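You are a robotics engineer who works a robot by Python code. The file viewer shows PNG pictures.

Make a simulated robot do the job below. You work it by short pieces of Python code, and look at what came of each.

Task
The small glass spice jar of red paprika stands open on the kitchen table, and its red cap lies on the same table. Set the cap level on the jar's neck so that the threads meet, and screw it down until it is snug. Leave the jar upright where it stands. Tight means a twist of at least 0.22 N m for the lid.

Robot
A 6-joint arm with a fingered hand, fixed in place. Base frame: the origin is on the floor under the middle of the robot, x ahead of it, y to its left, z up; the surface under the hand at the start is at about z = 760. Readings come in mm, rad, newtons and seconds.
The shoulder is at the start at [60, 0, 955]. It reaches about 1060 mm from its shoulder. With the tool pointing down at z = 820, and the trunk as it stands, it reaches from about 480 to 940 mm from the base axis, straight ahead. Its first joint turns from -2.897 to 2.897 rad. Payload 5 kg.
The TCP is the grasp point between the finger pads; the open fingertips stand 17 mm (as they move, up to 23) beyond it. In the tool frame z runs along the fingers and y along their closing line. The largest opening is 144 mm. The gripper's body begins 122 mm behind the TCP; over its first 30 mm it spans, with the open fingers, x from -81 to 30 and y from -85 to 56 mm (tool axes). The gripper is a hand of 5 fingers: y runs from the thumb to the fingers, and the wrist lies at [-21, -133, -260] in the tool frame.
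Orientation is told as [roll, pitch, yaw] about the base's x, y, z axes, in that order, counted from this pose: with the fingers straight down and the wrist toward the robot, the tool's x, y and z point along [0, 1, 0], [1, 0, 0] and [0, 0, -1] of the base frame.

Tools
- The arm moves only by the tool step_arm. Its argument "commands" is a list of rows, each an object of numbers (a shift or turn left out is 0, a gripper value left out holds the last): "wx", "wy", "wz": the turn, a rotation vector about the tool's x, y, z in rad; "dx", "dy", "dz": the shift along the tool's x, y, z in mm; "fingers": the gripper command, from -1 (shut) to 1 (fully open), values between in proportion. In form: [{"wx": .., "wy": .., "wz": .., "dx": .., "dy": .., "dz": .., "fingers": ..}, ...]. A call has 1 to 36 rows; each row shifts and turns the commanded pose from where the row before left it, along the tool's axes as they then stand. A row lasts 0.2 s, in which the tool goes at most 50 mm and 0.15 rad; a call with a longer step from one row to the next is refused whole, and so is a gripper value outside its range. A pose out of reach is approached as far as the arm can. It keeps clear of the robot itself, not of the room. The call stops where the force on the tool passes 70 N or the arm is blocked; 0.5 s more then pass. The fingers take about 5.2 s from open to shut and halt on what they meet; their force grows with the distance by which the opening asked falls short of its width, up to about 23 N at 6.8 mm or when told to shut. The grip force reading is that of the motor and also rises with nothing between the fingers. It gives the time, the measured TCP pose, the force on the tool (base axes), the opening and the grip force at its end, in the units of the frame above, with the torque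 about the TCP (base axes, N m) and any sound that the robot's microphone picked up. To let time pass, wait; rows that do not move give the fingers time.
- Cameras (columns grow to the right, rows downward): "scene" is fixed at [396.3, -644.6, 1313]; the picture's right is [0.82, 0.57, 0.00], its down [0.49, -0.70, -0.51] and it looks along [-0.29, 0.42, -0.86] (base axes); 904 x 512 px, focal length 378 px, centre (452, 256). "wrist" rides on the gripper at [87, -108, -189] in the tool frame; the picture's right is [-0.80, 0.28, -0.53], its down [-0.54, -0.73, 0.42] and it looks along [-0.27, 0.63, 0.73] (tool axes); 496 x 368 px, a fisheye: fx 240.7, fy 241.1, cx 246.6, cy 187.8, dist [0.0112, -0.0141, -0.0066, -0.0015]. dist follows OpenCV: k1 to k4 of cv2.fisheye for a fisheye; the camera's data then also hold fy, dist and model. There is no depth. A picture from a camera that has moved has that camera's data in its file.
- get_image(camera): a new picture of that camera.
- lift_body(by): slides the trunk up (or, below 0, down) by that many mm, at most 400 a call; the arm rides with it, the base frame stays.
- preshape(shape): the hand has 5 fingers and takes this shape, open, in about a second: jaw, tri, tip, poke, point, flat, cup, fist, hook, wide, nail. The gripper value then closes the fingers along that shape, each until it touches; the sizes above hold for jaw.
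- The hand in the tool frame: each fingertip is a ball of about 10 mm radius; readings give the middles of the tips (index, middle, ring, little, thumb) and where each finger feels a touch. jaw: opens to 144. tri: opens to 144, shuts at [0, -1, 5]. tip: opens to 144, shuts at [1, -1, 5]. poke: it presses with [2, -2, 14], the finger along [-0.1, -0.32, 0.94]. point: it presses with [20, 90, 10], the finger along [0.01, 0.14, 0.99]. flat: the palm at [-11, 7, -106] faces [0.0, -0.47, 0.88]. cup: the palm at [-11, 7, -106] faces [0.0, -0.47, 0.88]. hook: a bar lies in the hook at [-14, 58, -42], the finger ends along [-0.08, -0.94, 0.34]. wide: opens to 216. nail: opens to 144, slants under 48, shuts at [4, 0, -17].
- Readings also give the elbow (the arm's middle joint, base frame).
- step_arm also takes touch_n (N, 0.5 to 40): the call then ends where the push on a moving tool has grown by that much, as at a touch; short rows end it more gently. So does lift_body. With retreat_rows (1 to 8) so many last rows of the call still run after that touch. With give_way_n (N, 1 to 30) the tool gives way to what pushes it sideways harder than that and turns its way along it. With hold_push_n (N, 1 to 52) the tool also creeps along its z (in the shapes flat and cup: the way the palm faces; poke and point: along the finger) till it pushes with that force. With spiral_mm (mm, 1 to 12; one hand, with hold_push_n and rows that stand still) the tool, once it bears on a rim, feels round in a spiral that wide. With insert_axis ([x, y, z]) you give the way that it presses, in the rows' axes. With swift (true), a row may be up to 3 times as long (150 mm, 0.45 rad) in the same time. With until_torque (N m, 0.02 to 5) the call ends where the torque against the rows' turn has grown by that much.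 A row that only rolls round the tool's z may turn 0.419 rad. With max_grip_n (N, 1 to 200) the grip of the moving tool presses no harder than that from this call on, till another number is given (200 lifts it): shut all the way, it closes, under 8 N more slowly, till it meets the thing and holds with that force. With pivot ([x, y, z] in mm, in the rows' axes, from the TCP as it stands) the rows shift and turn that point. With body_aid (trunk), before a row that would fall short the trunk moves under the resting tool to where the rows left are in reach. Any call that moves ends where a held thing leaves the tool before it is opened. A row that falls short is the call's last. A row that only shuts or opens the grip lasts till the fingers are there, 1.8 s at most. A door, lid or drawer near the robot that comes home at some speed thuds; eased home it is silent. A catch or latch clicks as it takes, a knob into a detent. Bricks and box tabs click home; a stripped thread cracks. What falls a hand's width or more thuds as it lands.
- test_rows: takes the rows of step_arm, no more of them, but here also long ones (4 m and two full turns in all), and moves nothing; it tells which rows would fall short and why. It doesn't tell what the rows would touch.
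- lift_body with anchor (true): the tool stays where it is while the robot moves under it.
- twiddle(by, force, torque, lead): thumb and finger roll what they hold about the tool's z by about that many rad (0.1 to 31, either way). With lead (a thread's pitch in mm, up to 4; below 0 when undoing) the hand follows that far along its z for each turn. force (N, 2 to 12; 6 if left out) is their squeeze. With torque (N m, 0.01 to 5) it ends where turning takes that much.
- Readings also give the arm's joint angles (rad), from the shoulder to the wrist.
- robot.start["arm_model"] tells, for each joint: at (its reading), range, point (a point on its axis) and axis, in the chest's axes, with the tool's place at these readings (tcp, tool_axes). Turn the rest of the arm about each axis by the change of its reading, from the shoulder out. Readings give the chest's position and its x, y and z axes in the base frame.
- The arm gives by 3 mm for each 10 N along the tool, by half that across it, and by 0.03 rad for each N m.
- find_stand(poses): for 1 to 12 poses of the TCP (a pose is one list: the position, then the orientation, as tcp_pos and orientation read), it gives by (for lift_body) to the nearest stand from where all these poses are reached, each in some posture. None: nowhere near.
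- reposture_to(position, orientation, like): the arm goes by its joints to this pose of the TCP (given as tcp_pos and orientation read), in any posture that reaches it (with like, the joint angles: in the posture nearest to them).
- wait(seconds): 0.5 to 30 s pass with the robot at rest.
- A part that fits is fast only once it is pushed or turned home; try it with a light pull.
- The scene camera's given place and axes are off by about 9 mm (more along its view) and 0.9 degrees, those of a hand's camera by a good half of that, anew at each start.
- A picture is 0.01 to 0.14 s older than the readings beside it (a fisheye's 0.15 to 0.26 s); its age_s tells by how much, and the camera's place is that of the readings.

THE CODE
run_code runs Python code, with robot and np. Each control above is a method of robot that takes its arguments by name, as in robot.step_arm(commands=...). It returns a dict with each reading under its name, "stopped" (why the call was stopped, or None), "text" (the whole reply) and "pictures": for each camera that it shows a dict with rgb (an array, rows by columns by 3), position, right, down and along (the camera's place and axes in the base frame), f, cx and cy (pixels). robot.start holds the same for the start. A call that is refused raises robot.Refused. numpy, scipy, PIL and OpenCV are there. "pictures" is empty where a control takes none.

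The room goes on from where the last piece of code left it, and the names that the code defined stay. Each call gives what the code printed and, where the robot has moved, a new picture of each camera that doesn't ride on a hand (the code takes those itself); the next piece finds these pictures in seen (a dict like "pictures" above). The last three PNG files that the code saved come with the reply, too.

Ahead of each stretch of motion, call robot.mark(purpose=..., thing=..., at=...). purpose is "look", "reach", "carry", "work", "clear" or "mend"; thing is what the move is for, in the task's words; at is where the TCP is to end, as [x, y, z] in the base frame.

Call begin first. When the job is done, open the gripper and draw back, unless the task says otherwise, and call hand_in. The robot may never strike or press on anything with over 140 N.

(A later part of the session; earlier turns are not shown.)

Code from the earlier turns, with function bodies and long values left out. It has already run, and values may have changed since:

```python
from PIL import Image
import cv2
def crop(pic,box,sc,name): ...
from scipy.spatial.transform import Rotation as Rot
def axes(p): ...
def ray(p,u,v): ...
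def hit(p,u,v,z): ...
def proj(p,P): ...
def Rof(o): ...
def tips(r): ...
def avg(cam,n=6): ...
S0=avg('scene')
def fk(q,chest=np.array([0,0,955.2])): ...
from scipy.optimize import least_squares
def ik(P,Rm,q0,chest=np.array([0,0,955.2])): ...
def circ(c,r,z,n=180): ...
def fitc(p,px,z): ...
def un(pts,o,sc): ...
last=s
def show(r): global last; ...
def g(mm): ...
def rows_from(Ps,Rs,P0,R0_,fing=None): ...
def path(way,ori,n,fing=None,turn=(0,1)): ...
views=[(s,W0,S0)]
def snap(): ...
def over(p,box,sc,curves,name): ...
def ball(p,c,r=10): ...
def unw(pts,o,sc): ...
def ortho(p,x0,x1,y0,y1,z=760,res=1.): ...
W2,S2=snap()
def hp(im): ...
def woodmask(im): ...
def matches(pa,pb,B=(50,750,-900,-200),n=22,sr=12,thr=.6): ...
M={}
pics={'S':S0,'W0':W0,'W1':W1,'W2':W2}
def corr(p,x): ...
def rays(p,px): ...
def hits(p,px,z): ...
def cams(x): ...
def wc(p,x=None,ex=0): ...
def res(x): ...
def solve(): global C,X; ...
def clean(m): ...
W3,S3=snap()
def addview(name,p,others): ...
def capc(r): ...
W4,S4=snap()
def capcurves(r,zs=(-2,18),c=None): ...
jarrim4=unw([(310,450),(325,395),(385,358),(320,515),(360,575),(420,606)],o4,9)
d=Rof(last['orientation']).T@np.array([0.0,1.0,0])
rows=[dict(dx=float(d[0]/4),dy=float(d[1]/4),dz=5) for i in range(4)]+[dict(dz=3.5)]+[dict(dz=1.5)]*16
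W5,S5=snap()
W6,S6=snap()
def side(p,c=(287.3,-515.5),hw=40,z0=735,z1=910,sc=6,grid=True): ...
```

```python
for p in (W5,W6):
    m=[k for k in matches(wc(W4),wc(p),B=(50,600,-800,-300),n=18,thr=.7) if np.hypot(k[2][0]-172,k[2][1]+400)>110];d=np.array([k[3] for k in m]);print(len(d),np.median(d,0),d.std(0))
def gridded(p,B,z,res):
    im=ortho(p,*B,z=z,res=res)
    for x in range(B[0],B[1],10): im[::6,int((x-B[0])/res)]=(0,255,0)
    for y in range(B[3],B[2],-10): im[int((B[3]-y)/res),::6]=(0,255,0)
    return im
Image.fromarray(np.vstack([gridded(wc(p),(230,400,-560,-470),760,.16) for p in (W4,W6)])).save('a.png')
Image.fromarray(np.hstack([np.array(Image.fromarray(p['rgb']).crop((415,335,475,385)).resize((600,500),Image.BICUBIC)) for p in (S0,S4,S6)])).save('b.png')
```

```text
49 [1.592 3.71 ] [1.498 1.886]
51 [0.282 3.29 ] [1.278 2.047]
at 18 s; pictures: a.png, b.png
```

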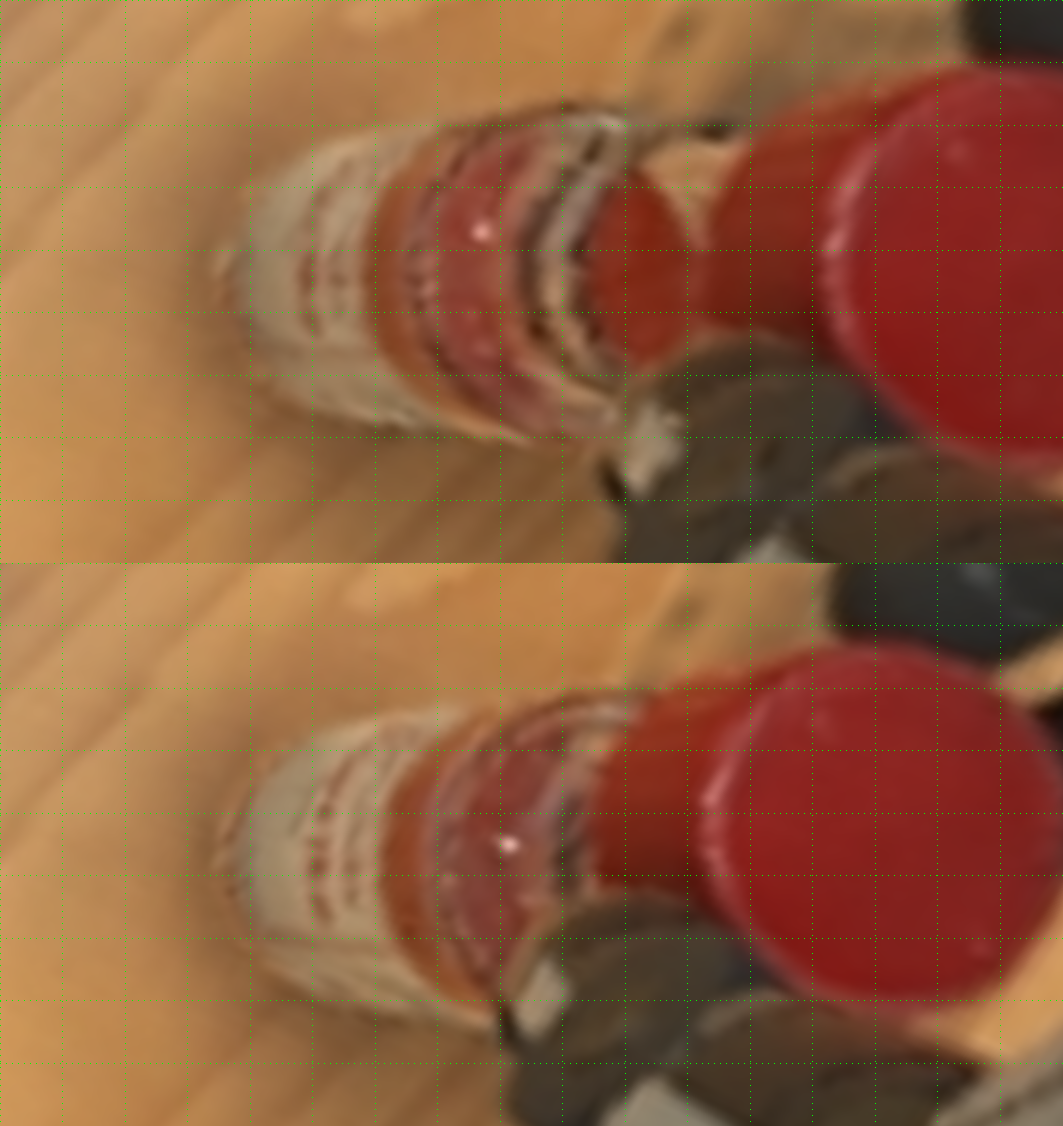

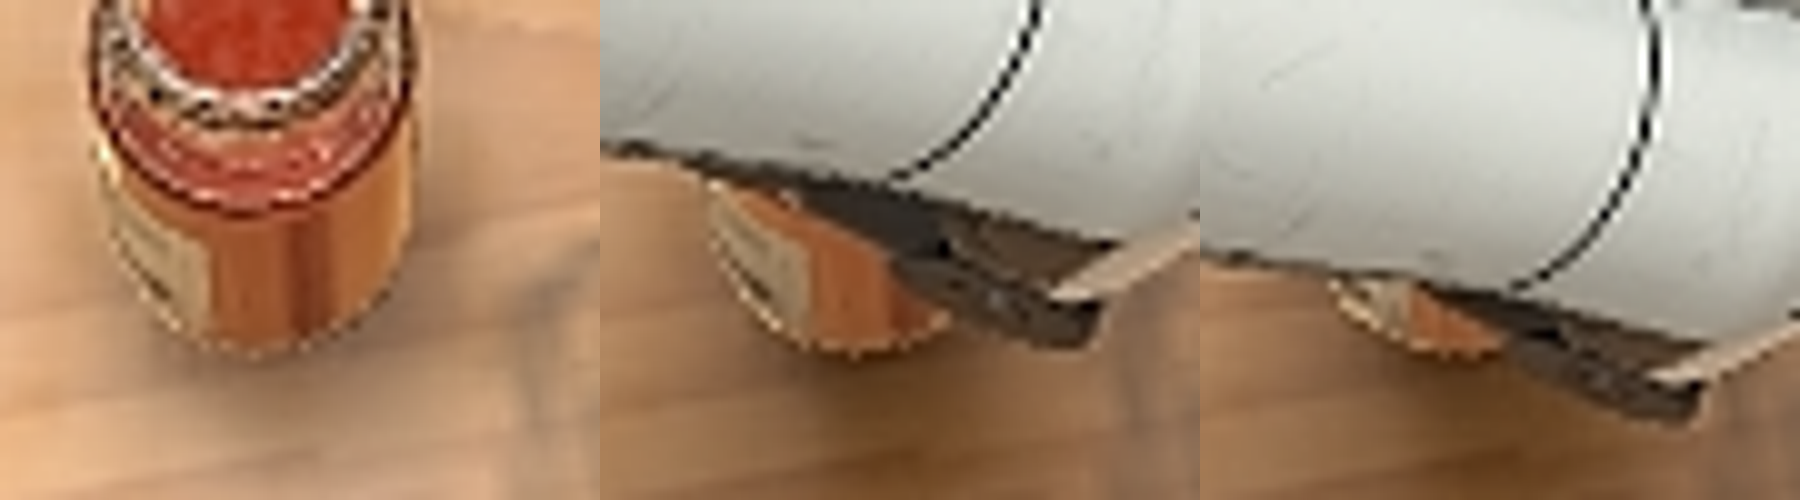

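```python
def okm(m): return [k for k in clean(m) if np.hypot(k[2][0]-190,k[2][1]+380)>125 and np.hypot(k[2][0]-410,k[2][1]+320)>90]
def locate(p,refs=('S','W1','W2','W3'),zt=None,verbose=True):
    zt=X[12] if zt is None else zt
    q=wc(p);P=[];px=[]
    for a in refs:
        m=okm(matches(C[a],q,B=(0,650,-850,-250),n=18,sr=10,thr=.62))
        if m: P+=list(hits(C[a],[k[0] for k in m],zt));px+=[k[1] for k in m]
    P=np.array(P);px=np.array(px);c=np.array([287.5,-516.5,865])
    def mk(x):
        r=dict(q);Rm=Rot.from_rotvec(x[3:]/1000).as_matrix();r['position']=c+Rm@(q['position']-c)+x[:3]
        r['right'],r['down'],r['along']=axes(q)@Rm.T;return r
    o=least_squares(lambda x:np.r_[(proj(mk(x),P)-px).ravel()/.35,x/[3,3,1.5,4,4,6]],np.zeros(6),loss='cauchy')
    if verbose: print(len(P),'shift',o.x,'med res',np.median(np.abs(o.fun))*.35)
    return mk(o.x),o.x
for k in [k for k in M if 'W4' in k]: del M[k]
del pics['W4'];solve()
for p,v in ((W4,views[4]),(W5,views[5]),(W6,views[6])):
    q,x=locate(p);r=v[0]
    print('cap at',np.array(r['tcp_pos'])+x[:3]+Rof(r['orientation'])@np.r_[-1.1,.8,0])
```

```text
rms 0.550457579935897 104.4018406791568
scene [-3.515 -6.752 10.894 -4.109  5.538 -2.034] [1.395 2.831 1.352 3.171 2.735 2.118]
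wrist [ 0.499 -0.315  1.486 -0.324 -1.989  6.295] [0.815 0.897 2.596 1.808 2.213 2.147]
table [759.293] [2.411]
cap [ 358.862 -669.419   18.523   19.814] [1.268 1.385 0.15  0.683]
jar [ 287.609 -516.786   16.473   98.543   22.495] [1.266 1.281 0.126 1.03  0.31 ]
intr [ 0.007  0.042  0.15  -0.137 -0.187  0.038  0.096  0.01 ] [0.483 0.271 0.314 0.469 0.451 0.501 0.312 0.295]
[[-0.226  0.061  0.08  -0.214 -0.436  0.588]
 [ 0.254  0.566  0.349 -0.36   0.33  -0.374]
 [ 0.767 -1.398 -1.772  0.355 -1.349  0.88 ]
 [-0.876 -0.008  0.059  0.198  1.298 -0.781]]
46 shift [ 0.829 -2.876  1.645 -1.326 -1.948 -7.098] med res 0.10535176701972661
cap at [ 287.849 -519.207  906.446]
33 shift [ 0.95   0.693 -0.12  -2.709  2.614 -1.444] med res 0.09783677185322405
cap at [ 288.569 -514.84   876.276]
33 shift [ 1.697  0.376  0.298 -2.591  1.682 -1.703] med res 0.0870534041751938
cap at [ 289.716 -514.956  876.997]
at 18 s; pictures: none, as the robot has not moved
```

```python
from scipy.ndimage import map_coordinates,gaussian_filter
def samp(p,P,f):
    uv=proj(p,P);return map_coordinates(f,[uv[:,1],uv[:,0]],order=3)
def edgefit(p,c0,r,z,f,arc=1.0,span=5):
    a0=np.arctan2(*(p['position'][:2]-c0)[::-1]);a=a0+np.linspace(*(arc if isinstance(arc,tuple) else (-arc,arc)),21);pts=[]
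    for t in a:
        rr=r+np.arange(-span,span,.05);P=np.c_[c0[0]+rr*np.cos(t),c0[1]+rr*np.sin(t),np.full(len(rr),z)]
        v=np.gradient(samp(p,P,f));pts.append(P[v.argmax(),:2])
    pts=np.array(pts);o=least_squares(lambda c:np.linalg.norm(pts-c,axis=1)-r,c0,loss='soft_l1',f_scale=.3);return o.x,np.std(o.fun)
for p,v,dz in ((W4,views[4],0),(W6,views[6],.5)):
    q=wc(p);r=v[0];G=gaussian_filter(p['rgb'][...,1].astype(float),.5)
    print(q['position'],r['tcp_pos'])
    for zl in (812,815): print(' label',zl,edgefit(q,np.array([287.5,-517]),22.5,zl,G,span=3.5))
    print(' capB',edgefit(q,np.array([287.5,-515.5]),18.5,r['tcp_pos'][2]-17.9+dz,G,arc=(-1.2,-.3),span=2.5))
print('rim4',fitc(wc(W4),jarrim4,857.8))
```

```text
[ 149.2   -518.645 1093.313] [285.7, -516.0, 904.8]
 label 812 (array([ 289.203, -514.017]), np.float64(0.26588547634965576))
 label 815 (array([ 288.048, -514.066]), np.float64(1.065625896509856))
 capB (array([ 286.662, -516.475]), np.float64(0.6976166832049222))
[ 148.298 -518.045 1064.511] [286.7, -515.0, 876.7]
 label 812 (array([ 289.224, -517.952]), np.float64(0.27181523858247714))
 label 815 (array([ 287.863, -517.992]), np.float64(0.32916691787892255))
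 capB (array([ 285.53 , -514.712]), np.float64(0.24736517323606896))
rim4 [ 286.374 -513.906   16.332    0.246]
at 18 s; pictures: none, as the robot has not moved
```

```python
robot.mark(purpose='mend',thing='red cap',at=[286.8,-519,878])
def wrow(v,**k):
    d=Rof(last['orientation']).T@np.array(v,float);return dict(dx=float(d[0]),dy=float(d[1]),dz=float(d[2]),**k)
show(robot.step_arm(commands=[wrow([0,0,3]),wrow([.1,-1.5,1.2]),wrow([.2,-2.5,0]),dict(),dict()]))
W7,S7=snap()
def offs(p,r):
    q=wc(p);G=gaussian_filter(p['rgb'][...,1].astype(float),.5);c=(np.array(r['tcp_pos'])+Rof(r['orientation'])@np.r_[-1.1,.8,0])[:2]
    a=edgefit(q,np.array([287.5,-517.5]),22.5,815,G,span=3.5);b=edgefit(q,c,18.5,r['tcp_pos'][2]-17.6,G,arc=(-1.2,-.3),span=2.5);print(a,b,a[0]-b[0])
offs(W7,last)
Image.fromarray(np.hstack([side(p,c=(287.5,-518),z0=740,z1=925,sc=7) for p in (W6,W7)])).save('a.png')
```

```text
t: 19.1
tcp_pos: [287.0, -520.0, 876.5]
orientation: [0.003, 0.0, 0.695]
force: [-0.6, 0.2, 0.7]
mean force: [0.07, 0.23, 0.3]
torque: [0.02, 0.01, -0.01]
finger_gap: 29.0
grasp_force: 23.0
shape: tri
fingertips: [[12.2, 24.8, 4.3], [-13.1, 24.8, 6.0], [-35.8, -5.6, -92.7], [-52.2, -7.1, -99.9], [-0.2, -26.5, 4.1]]
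touch: [[9.5, 17.7, 5.2], [-9.2, 19.1, 4.6], -, -, [-1.5, -17.9, 4.5]]
joint angles: [1.351, 0.602, 0.0, 1.274, -0.07, 1.944, -2.761]
elbow: [112.6, -226.6, 1224.7]
joints allow a turn about the tool's z of: [1.571, -0.175]
trunk travel left (down, up): [-364.0, 226.0]
chest position: [-0.2, -1.4, 954.9]
chest axes: [[1.0, 0.0, -0.0001], [0.0, 1.0, 0.0014], [0.0001, -0.0014, 1.0]]
(array([ 287.195, -517.864]), np.float64(0.8377489061767917)) (array([ 286.332, -518.902]), np.float64(1.0172191982582584)) [0.863 1.038]
at 19 s; pictures: scene, w.png, a.png
```

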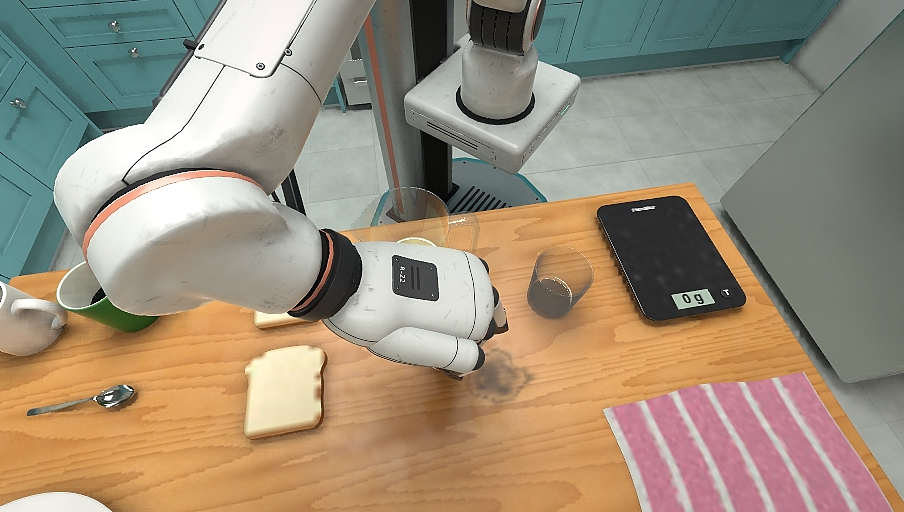

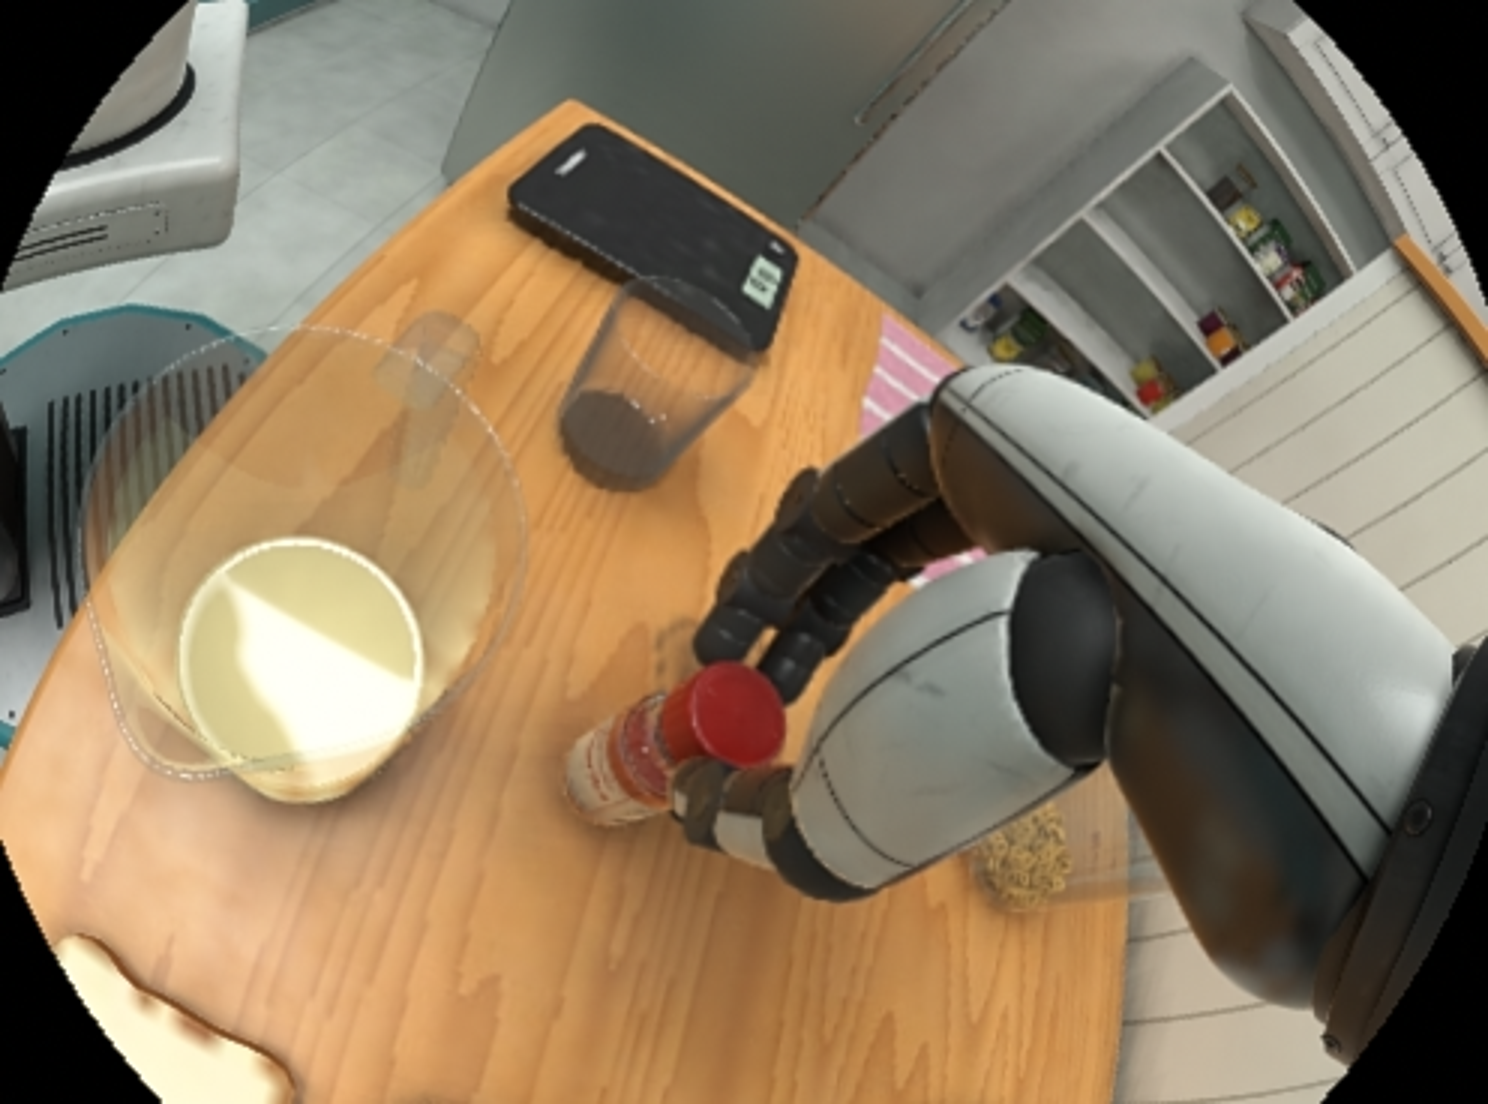

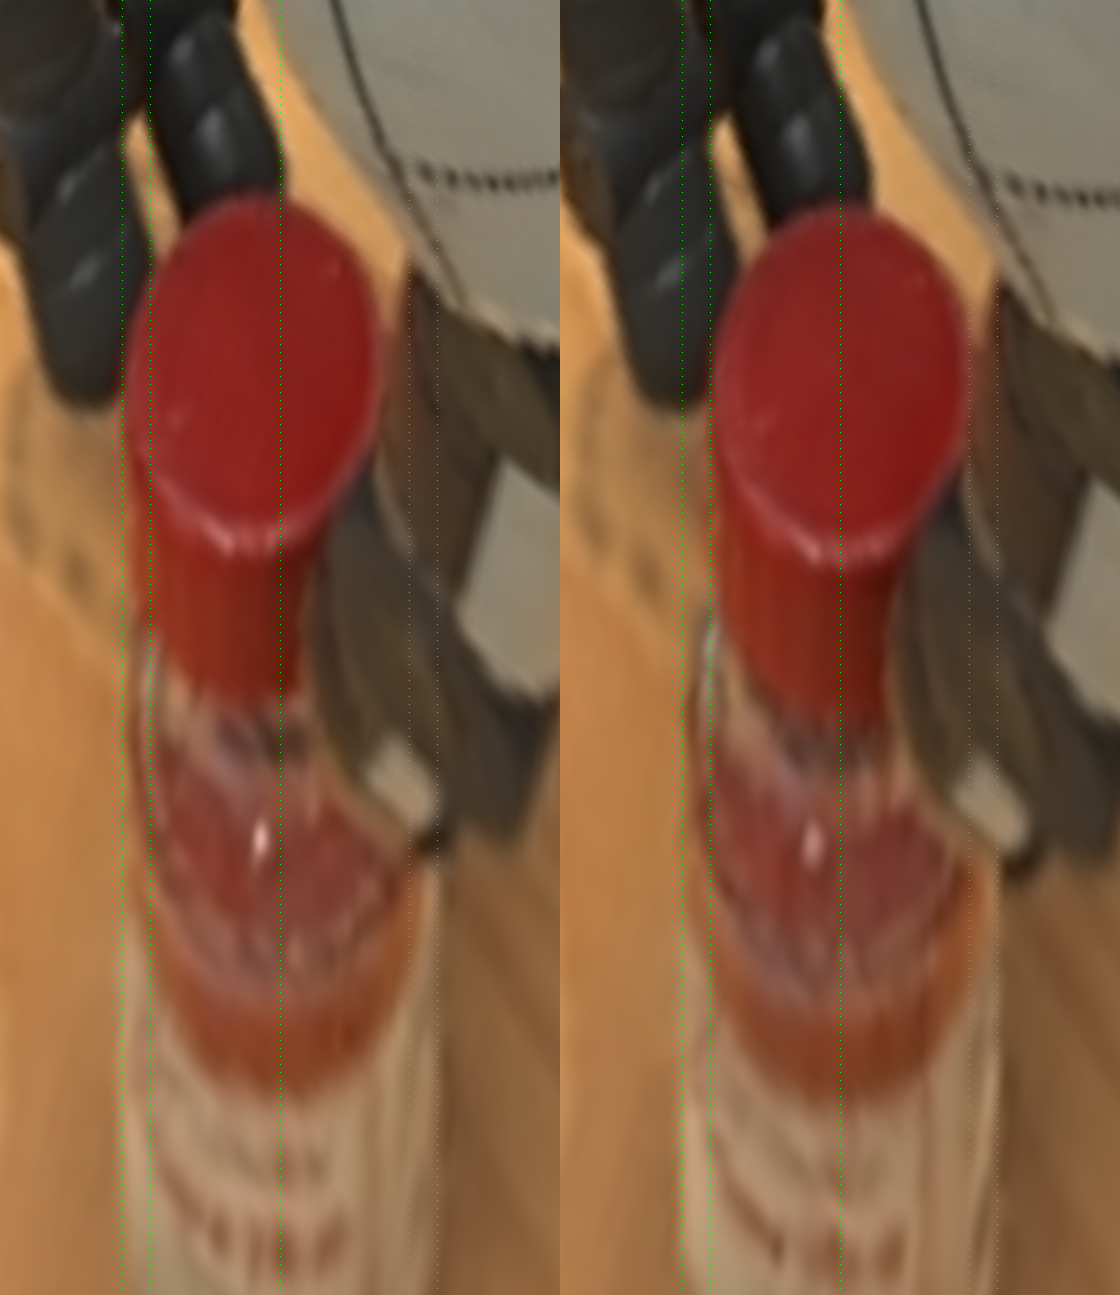

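```python
robot.mark(purpose='carry',thing='red cap',at=[287,-519.5,869])
show(robot.step_arm(commands=[dict()]*8,hold_push_n=6))
W8,S8=snap();offs(W8,last)
Image.fromarray(np.hstack([side(p,c=(287.5,-518),z0=740,z1=925,sc=7) for p in (W7,W8)])).save('a.png')
```

```text
t: 20.9
tcp_pos: [287.2, -519.3, 865.7]
orientation: [0.001, -0.002, 0.695]
force: [-1.4, 0.0, 6.1]
mean force: [-0.08, -0.08, 1.83]
torque: [0.01, 0.05, 0.03]
finger_gap: 29.3
grasp_force: 22.5
shape: tri
fingertips: [[11.8, 24.0, 5.7], [-13.2, 23.9, 5.7], [-35.8, -5.6, -92.7], [-52.2, -7.1, -99.9], [-0.2, -26.5, 4.1]]
touch: [[8.6, 18.4, 5.6], [-8.9, 18.5, 5.4], -, -, [-0.5, -17.9, 4.3]]
joint angles: [1.353, 0.611, 0.0, 1.292, -0.051, 1.913, -2.759]
elbow: [113.6, -228.9, 1221.0]
joints allow a turn about the tool's z of: [1.571, -0.175]
trunk travel left (down, up): [-364.0, 226.0]
chest position: [-0.4, -1.2, 954.9]
chest axes: [[1.0, 0.0, 0.0001], [0.0, 1.0, 0.0012], [-0.0001, -0.0012, 1.0]]
(array([ 289.555, -518.235]), np.float64(0.25410306569394053)) (array([ 288.019, -517.828]), np.float64(0.34491324175876054)) [ 1.536 -0.406]
at 21 s; pictures: scene, w.png, a.png
```

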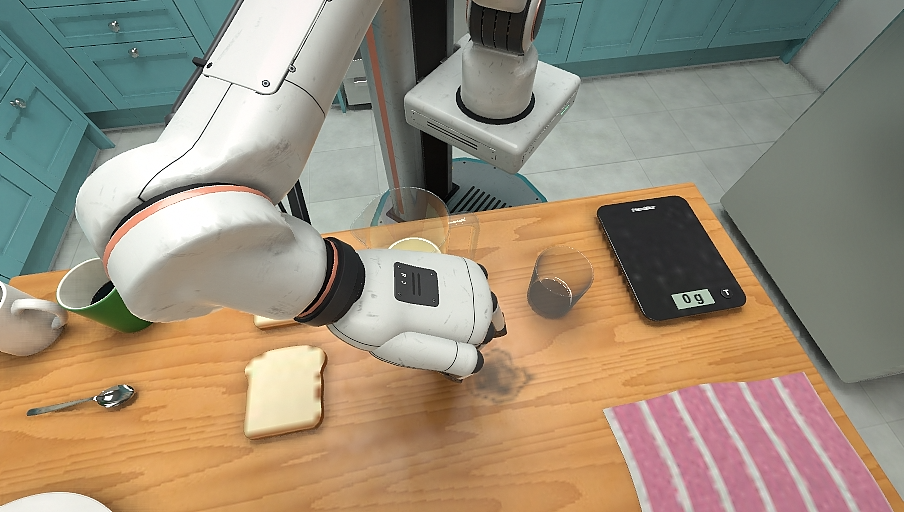

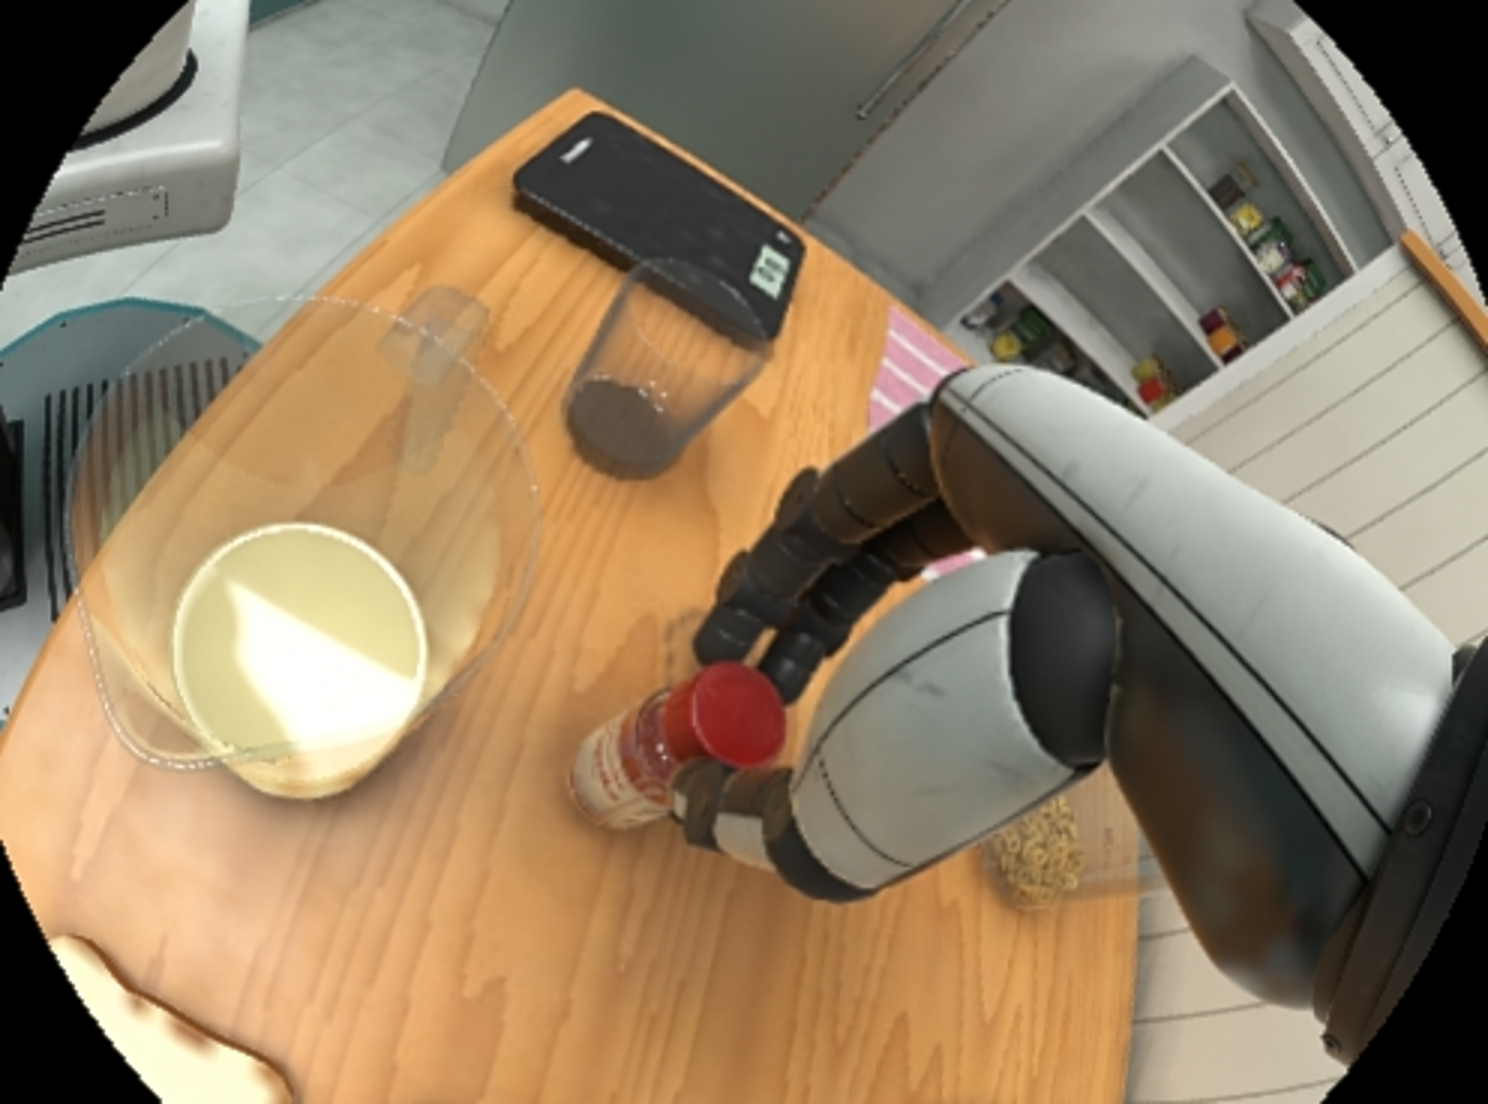

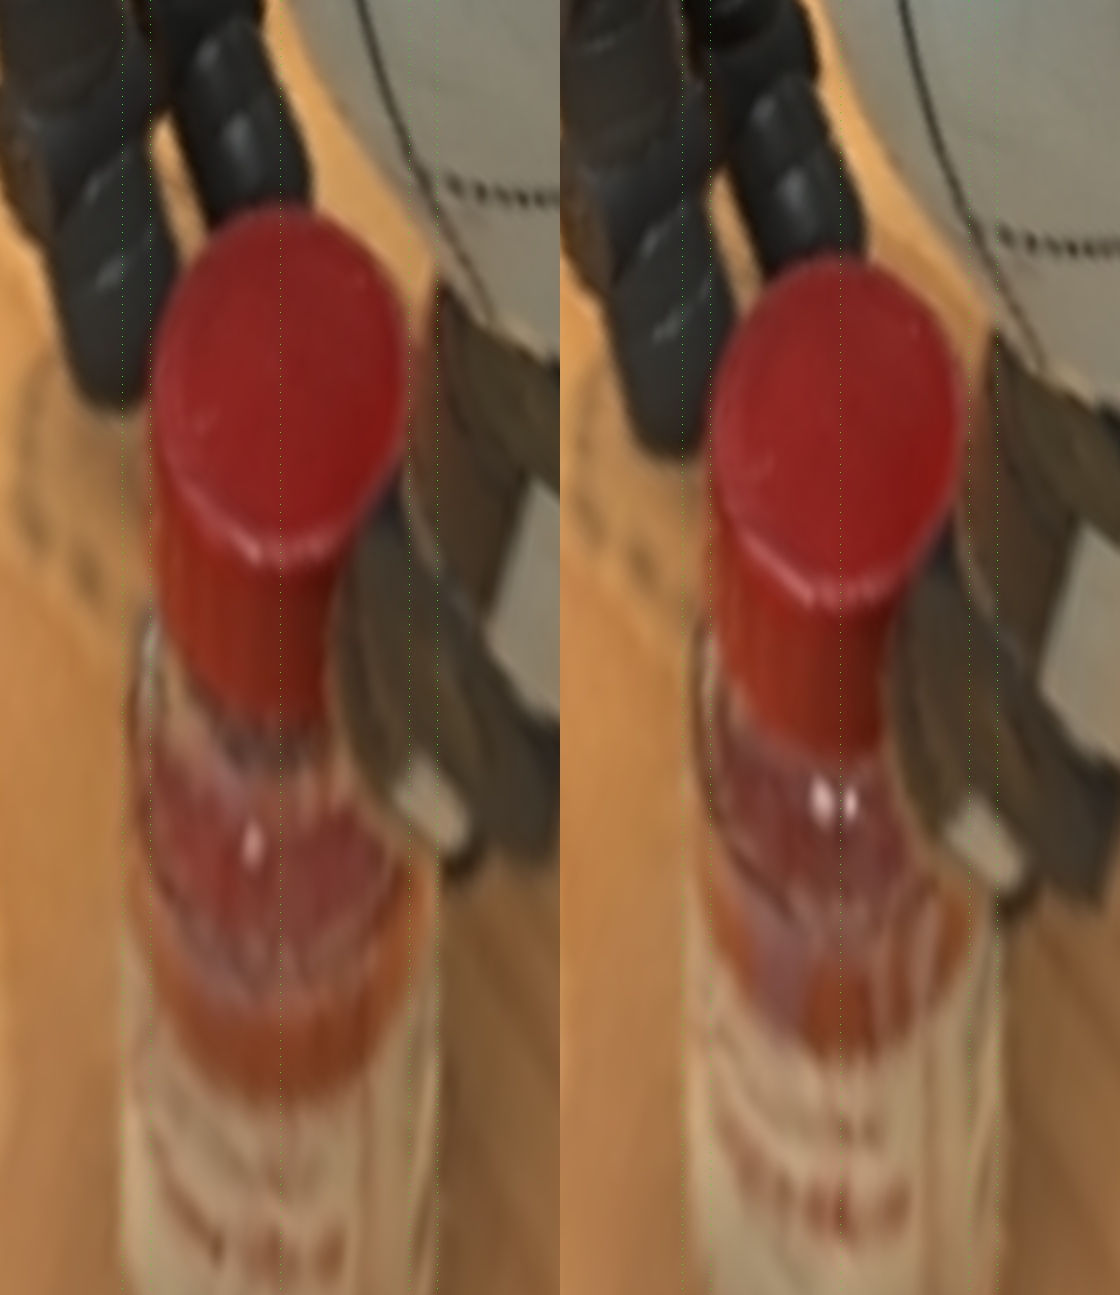

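```python
robot.mark(purpose='work',thing='red cap',at=[287,-519,864])
PV=[-1.1,0.7,0]
show(robot.step_arm(commands=[dict(wz=a) for a in [.05]+[.1]*12+[.05]],hold_push_n=10,until_torque=0.18,pivot=PV))
W9,S9=snap()
crop(W9,(175,195,285,295),9,'a.png')
crop(S9,(340,170,600,420),4,'b.png')
```

```text
t: 24.1
tcp_pos: [289.6, -519.4, 864.0]
orientation: [0.0, -0.008, -0.599]
force: [0.4, 1.3, 9.6]
torque: [-0.05, -0.06, 0.01]
finger_gap: 29.9
grasp_force: 23.7
shape: tri
fingertips: [[11.8, 24.0, 5.7], [-13.2, 24.2, 5.2], [-35.8, -5.6, -92.7], [-52.2, -7.1, -99.9], [-0.2, -26.5, 4.1]]
touch: [[8.7, 18.3, 4.4], [-8.7, 18.2, 4.8], -, -, [-1.1, -18.7, 3.7]]
joint angles: [1.346, 0.169, 0.0, 1.932, 0.531, 0.775, -1.449]
elbow: [84.4, -94.9, 1295.7]
joints allow a turn about the tool's z of: [0.349, -1.396]
trunk travel left (down, up): [-364.0, 226.0]
chest position: [0.1, 0.9, 954.2]
chest axes: [[1.0, 0.0, 0.0002], [0.0, 1.0, 0.0004], [-0.0002, -0.0004, 1.0]]
at 24 s; pictures: scene, w.png, a.png, b.png
```

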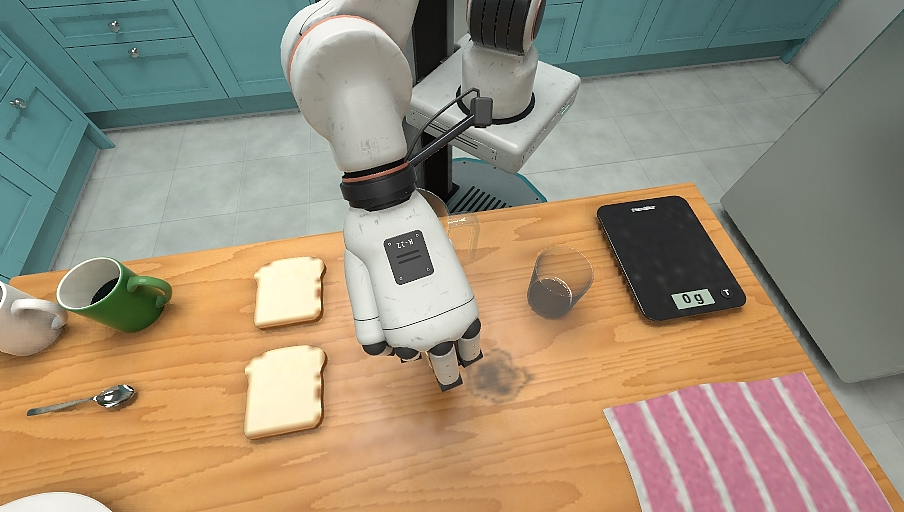

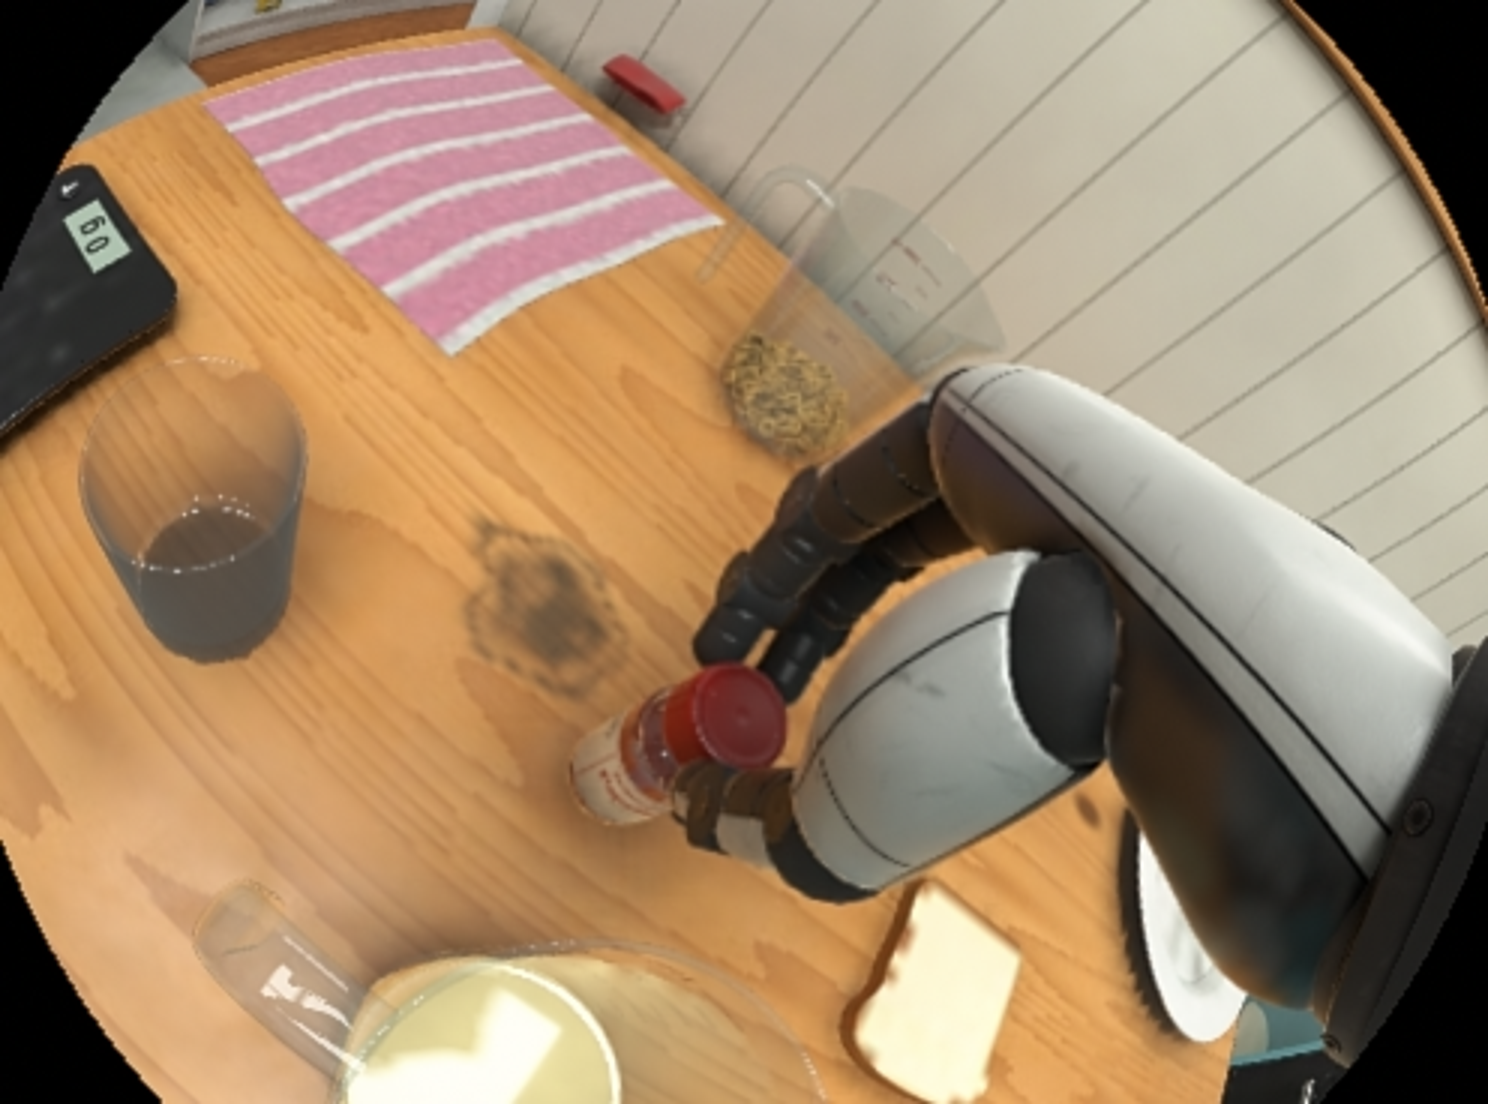

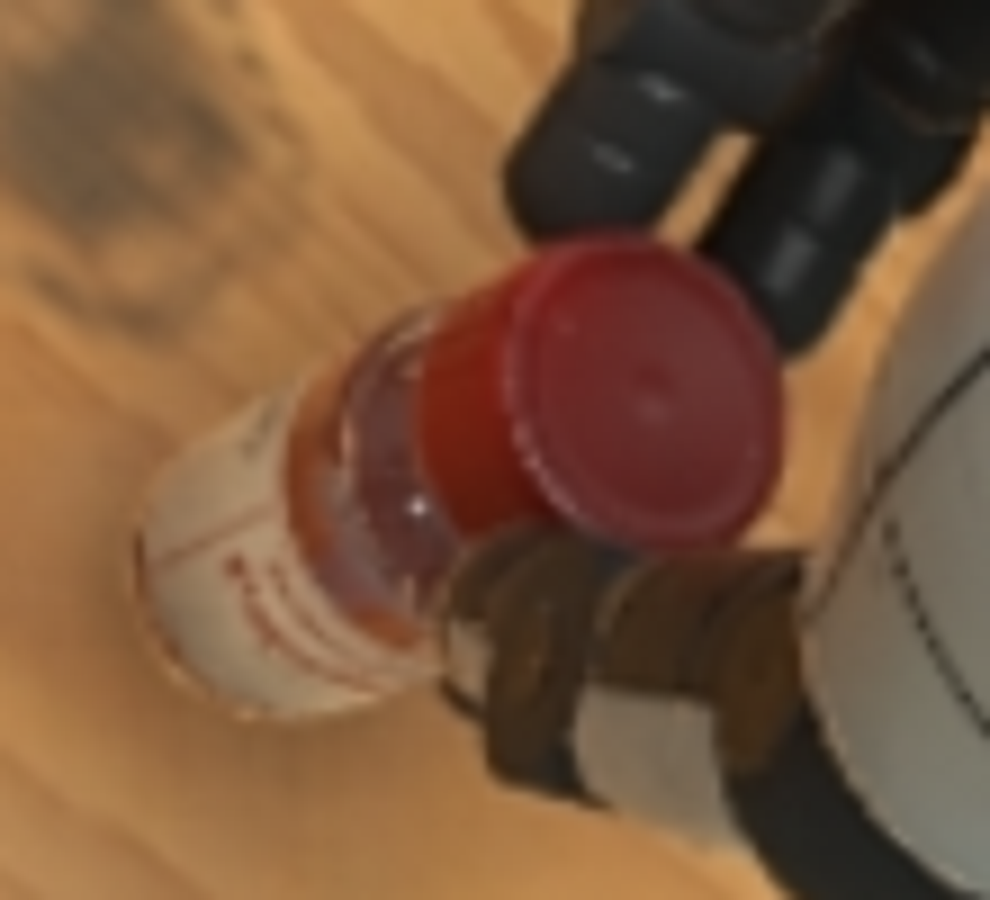

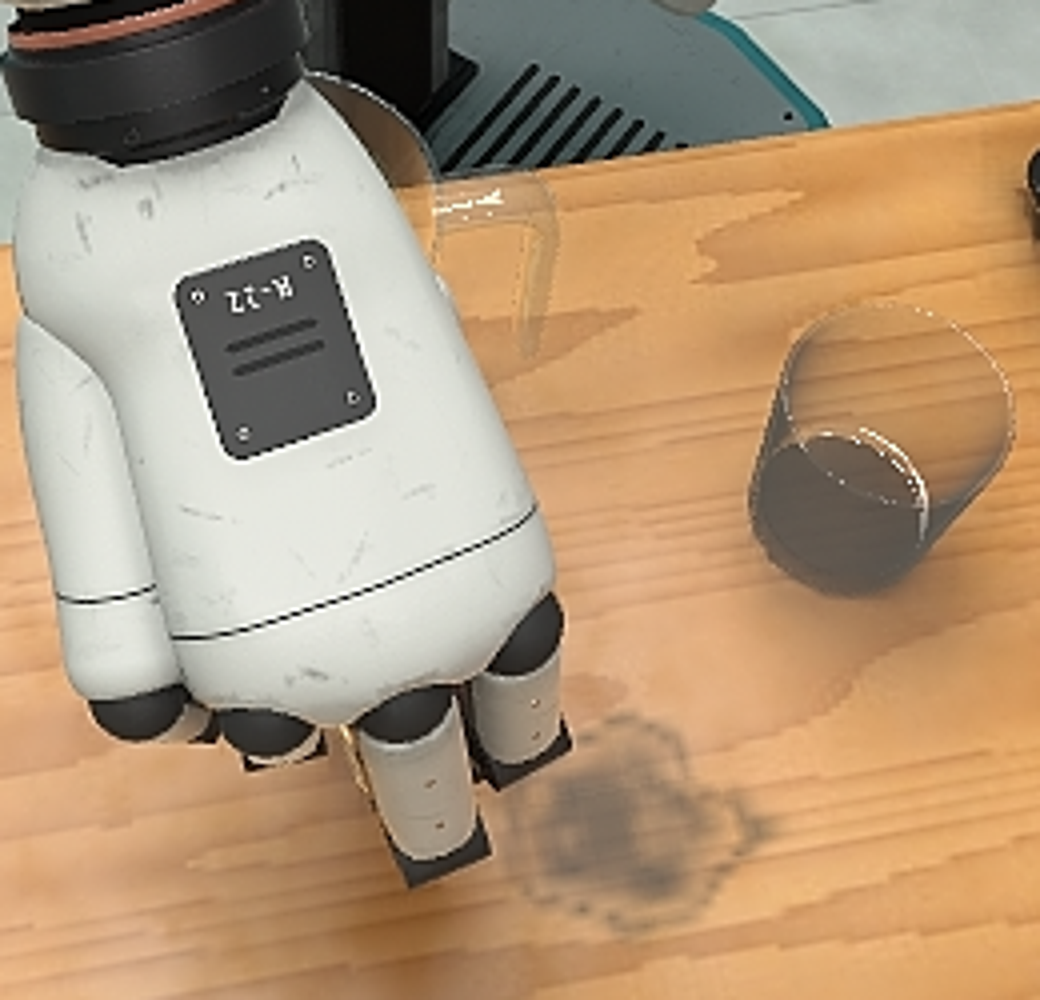

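```python
def unwrap(p,c=None,zl=815):
    q=wc(p);G=gaussian_filter(p['rgb'][...,1].astype(float),.5)
    if c is None: c=np.array([288,-518.])
    a0=np.arctan2(*(q['position'][:2]-c)[::-1])
    A,Z=np.meshgrid(np.radians(np.arange(0,360,.25)),np.arange(835,755,-.4))
    uv=proj(q,np.c_[c[0]+22.5*np.cos(A.ravel()),c[1]+22.5*np.sin(A.ravel()),Z.ravel()])
    im=cv2.remap(p['rgb'],uv[:,0].reshape(A.shape).astype('f4'),uv[:,1].reshape(A.shape).astype('f4'),cv2.INTER_CUBIC)
    im[np.cos(A-a0)<.25]=0
    for a in range(0,360,30): im[::5,a*4]=(0,255,0);cv2.putText(im,str(a),(a*4+2,14),0,.45,(255,255,255))
    return im
Image.fromarray(np.vstack([unwrap(W3,np.array([287,-516.5])),unwrap(W4,np.array([288,-514.])),unwrap(W8,np.array([289,-518.2])),unwrap(W9)])).save('a.png')
q,x=locate(W9);offs(W9,last)
print(robot.test_rows(commands=[dict(wz=.075)]*13)['text'])
Image.fromarray(np.hstack([side(p,c=(288,-518),z0=660,z1=915,sc=5) for p in (W8,W9)])).save('b.png')
```

```text
179 shift [-1.08   0.196 -0.662  2.472 -0.311 30.555] med res 0.09126158623828928
(array([ 288.891, -520.867]), np.float64(1.851232888690924)) (array([ 291.03 , -520.359]), np.float64(0.39976325372840504)) [-2.139 -0.509]
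every row is in reach
fingertips at the last pose, as now bent (base frame): [[300.0, -543.0, 854.0], [275.0, -543.0, 854.0], [252.0, -513.0, 952.0], [235.0, -511.0, 959.0], [288.0, -493.0, 855.0]]
at 24 s; pictures: scene, a.png, b.png
```

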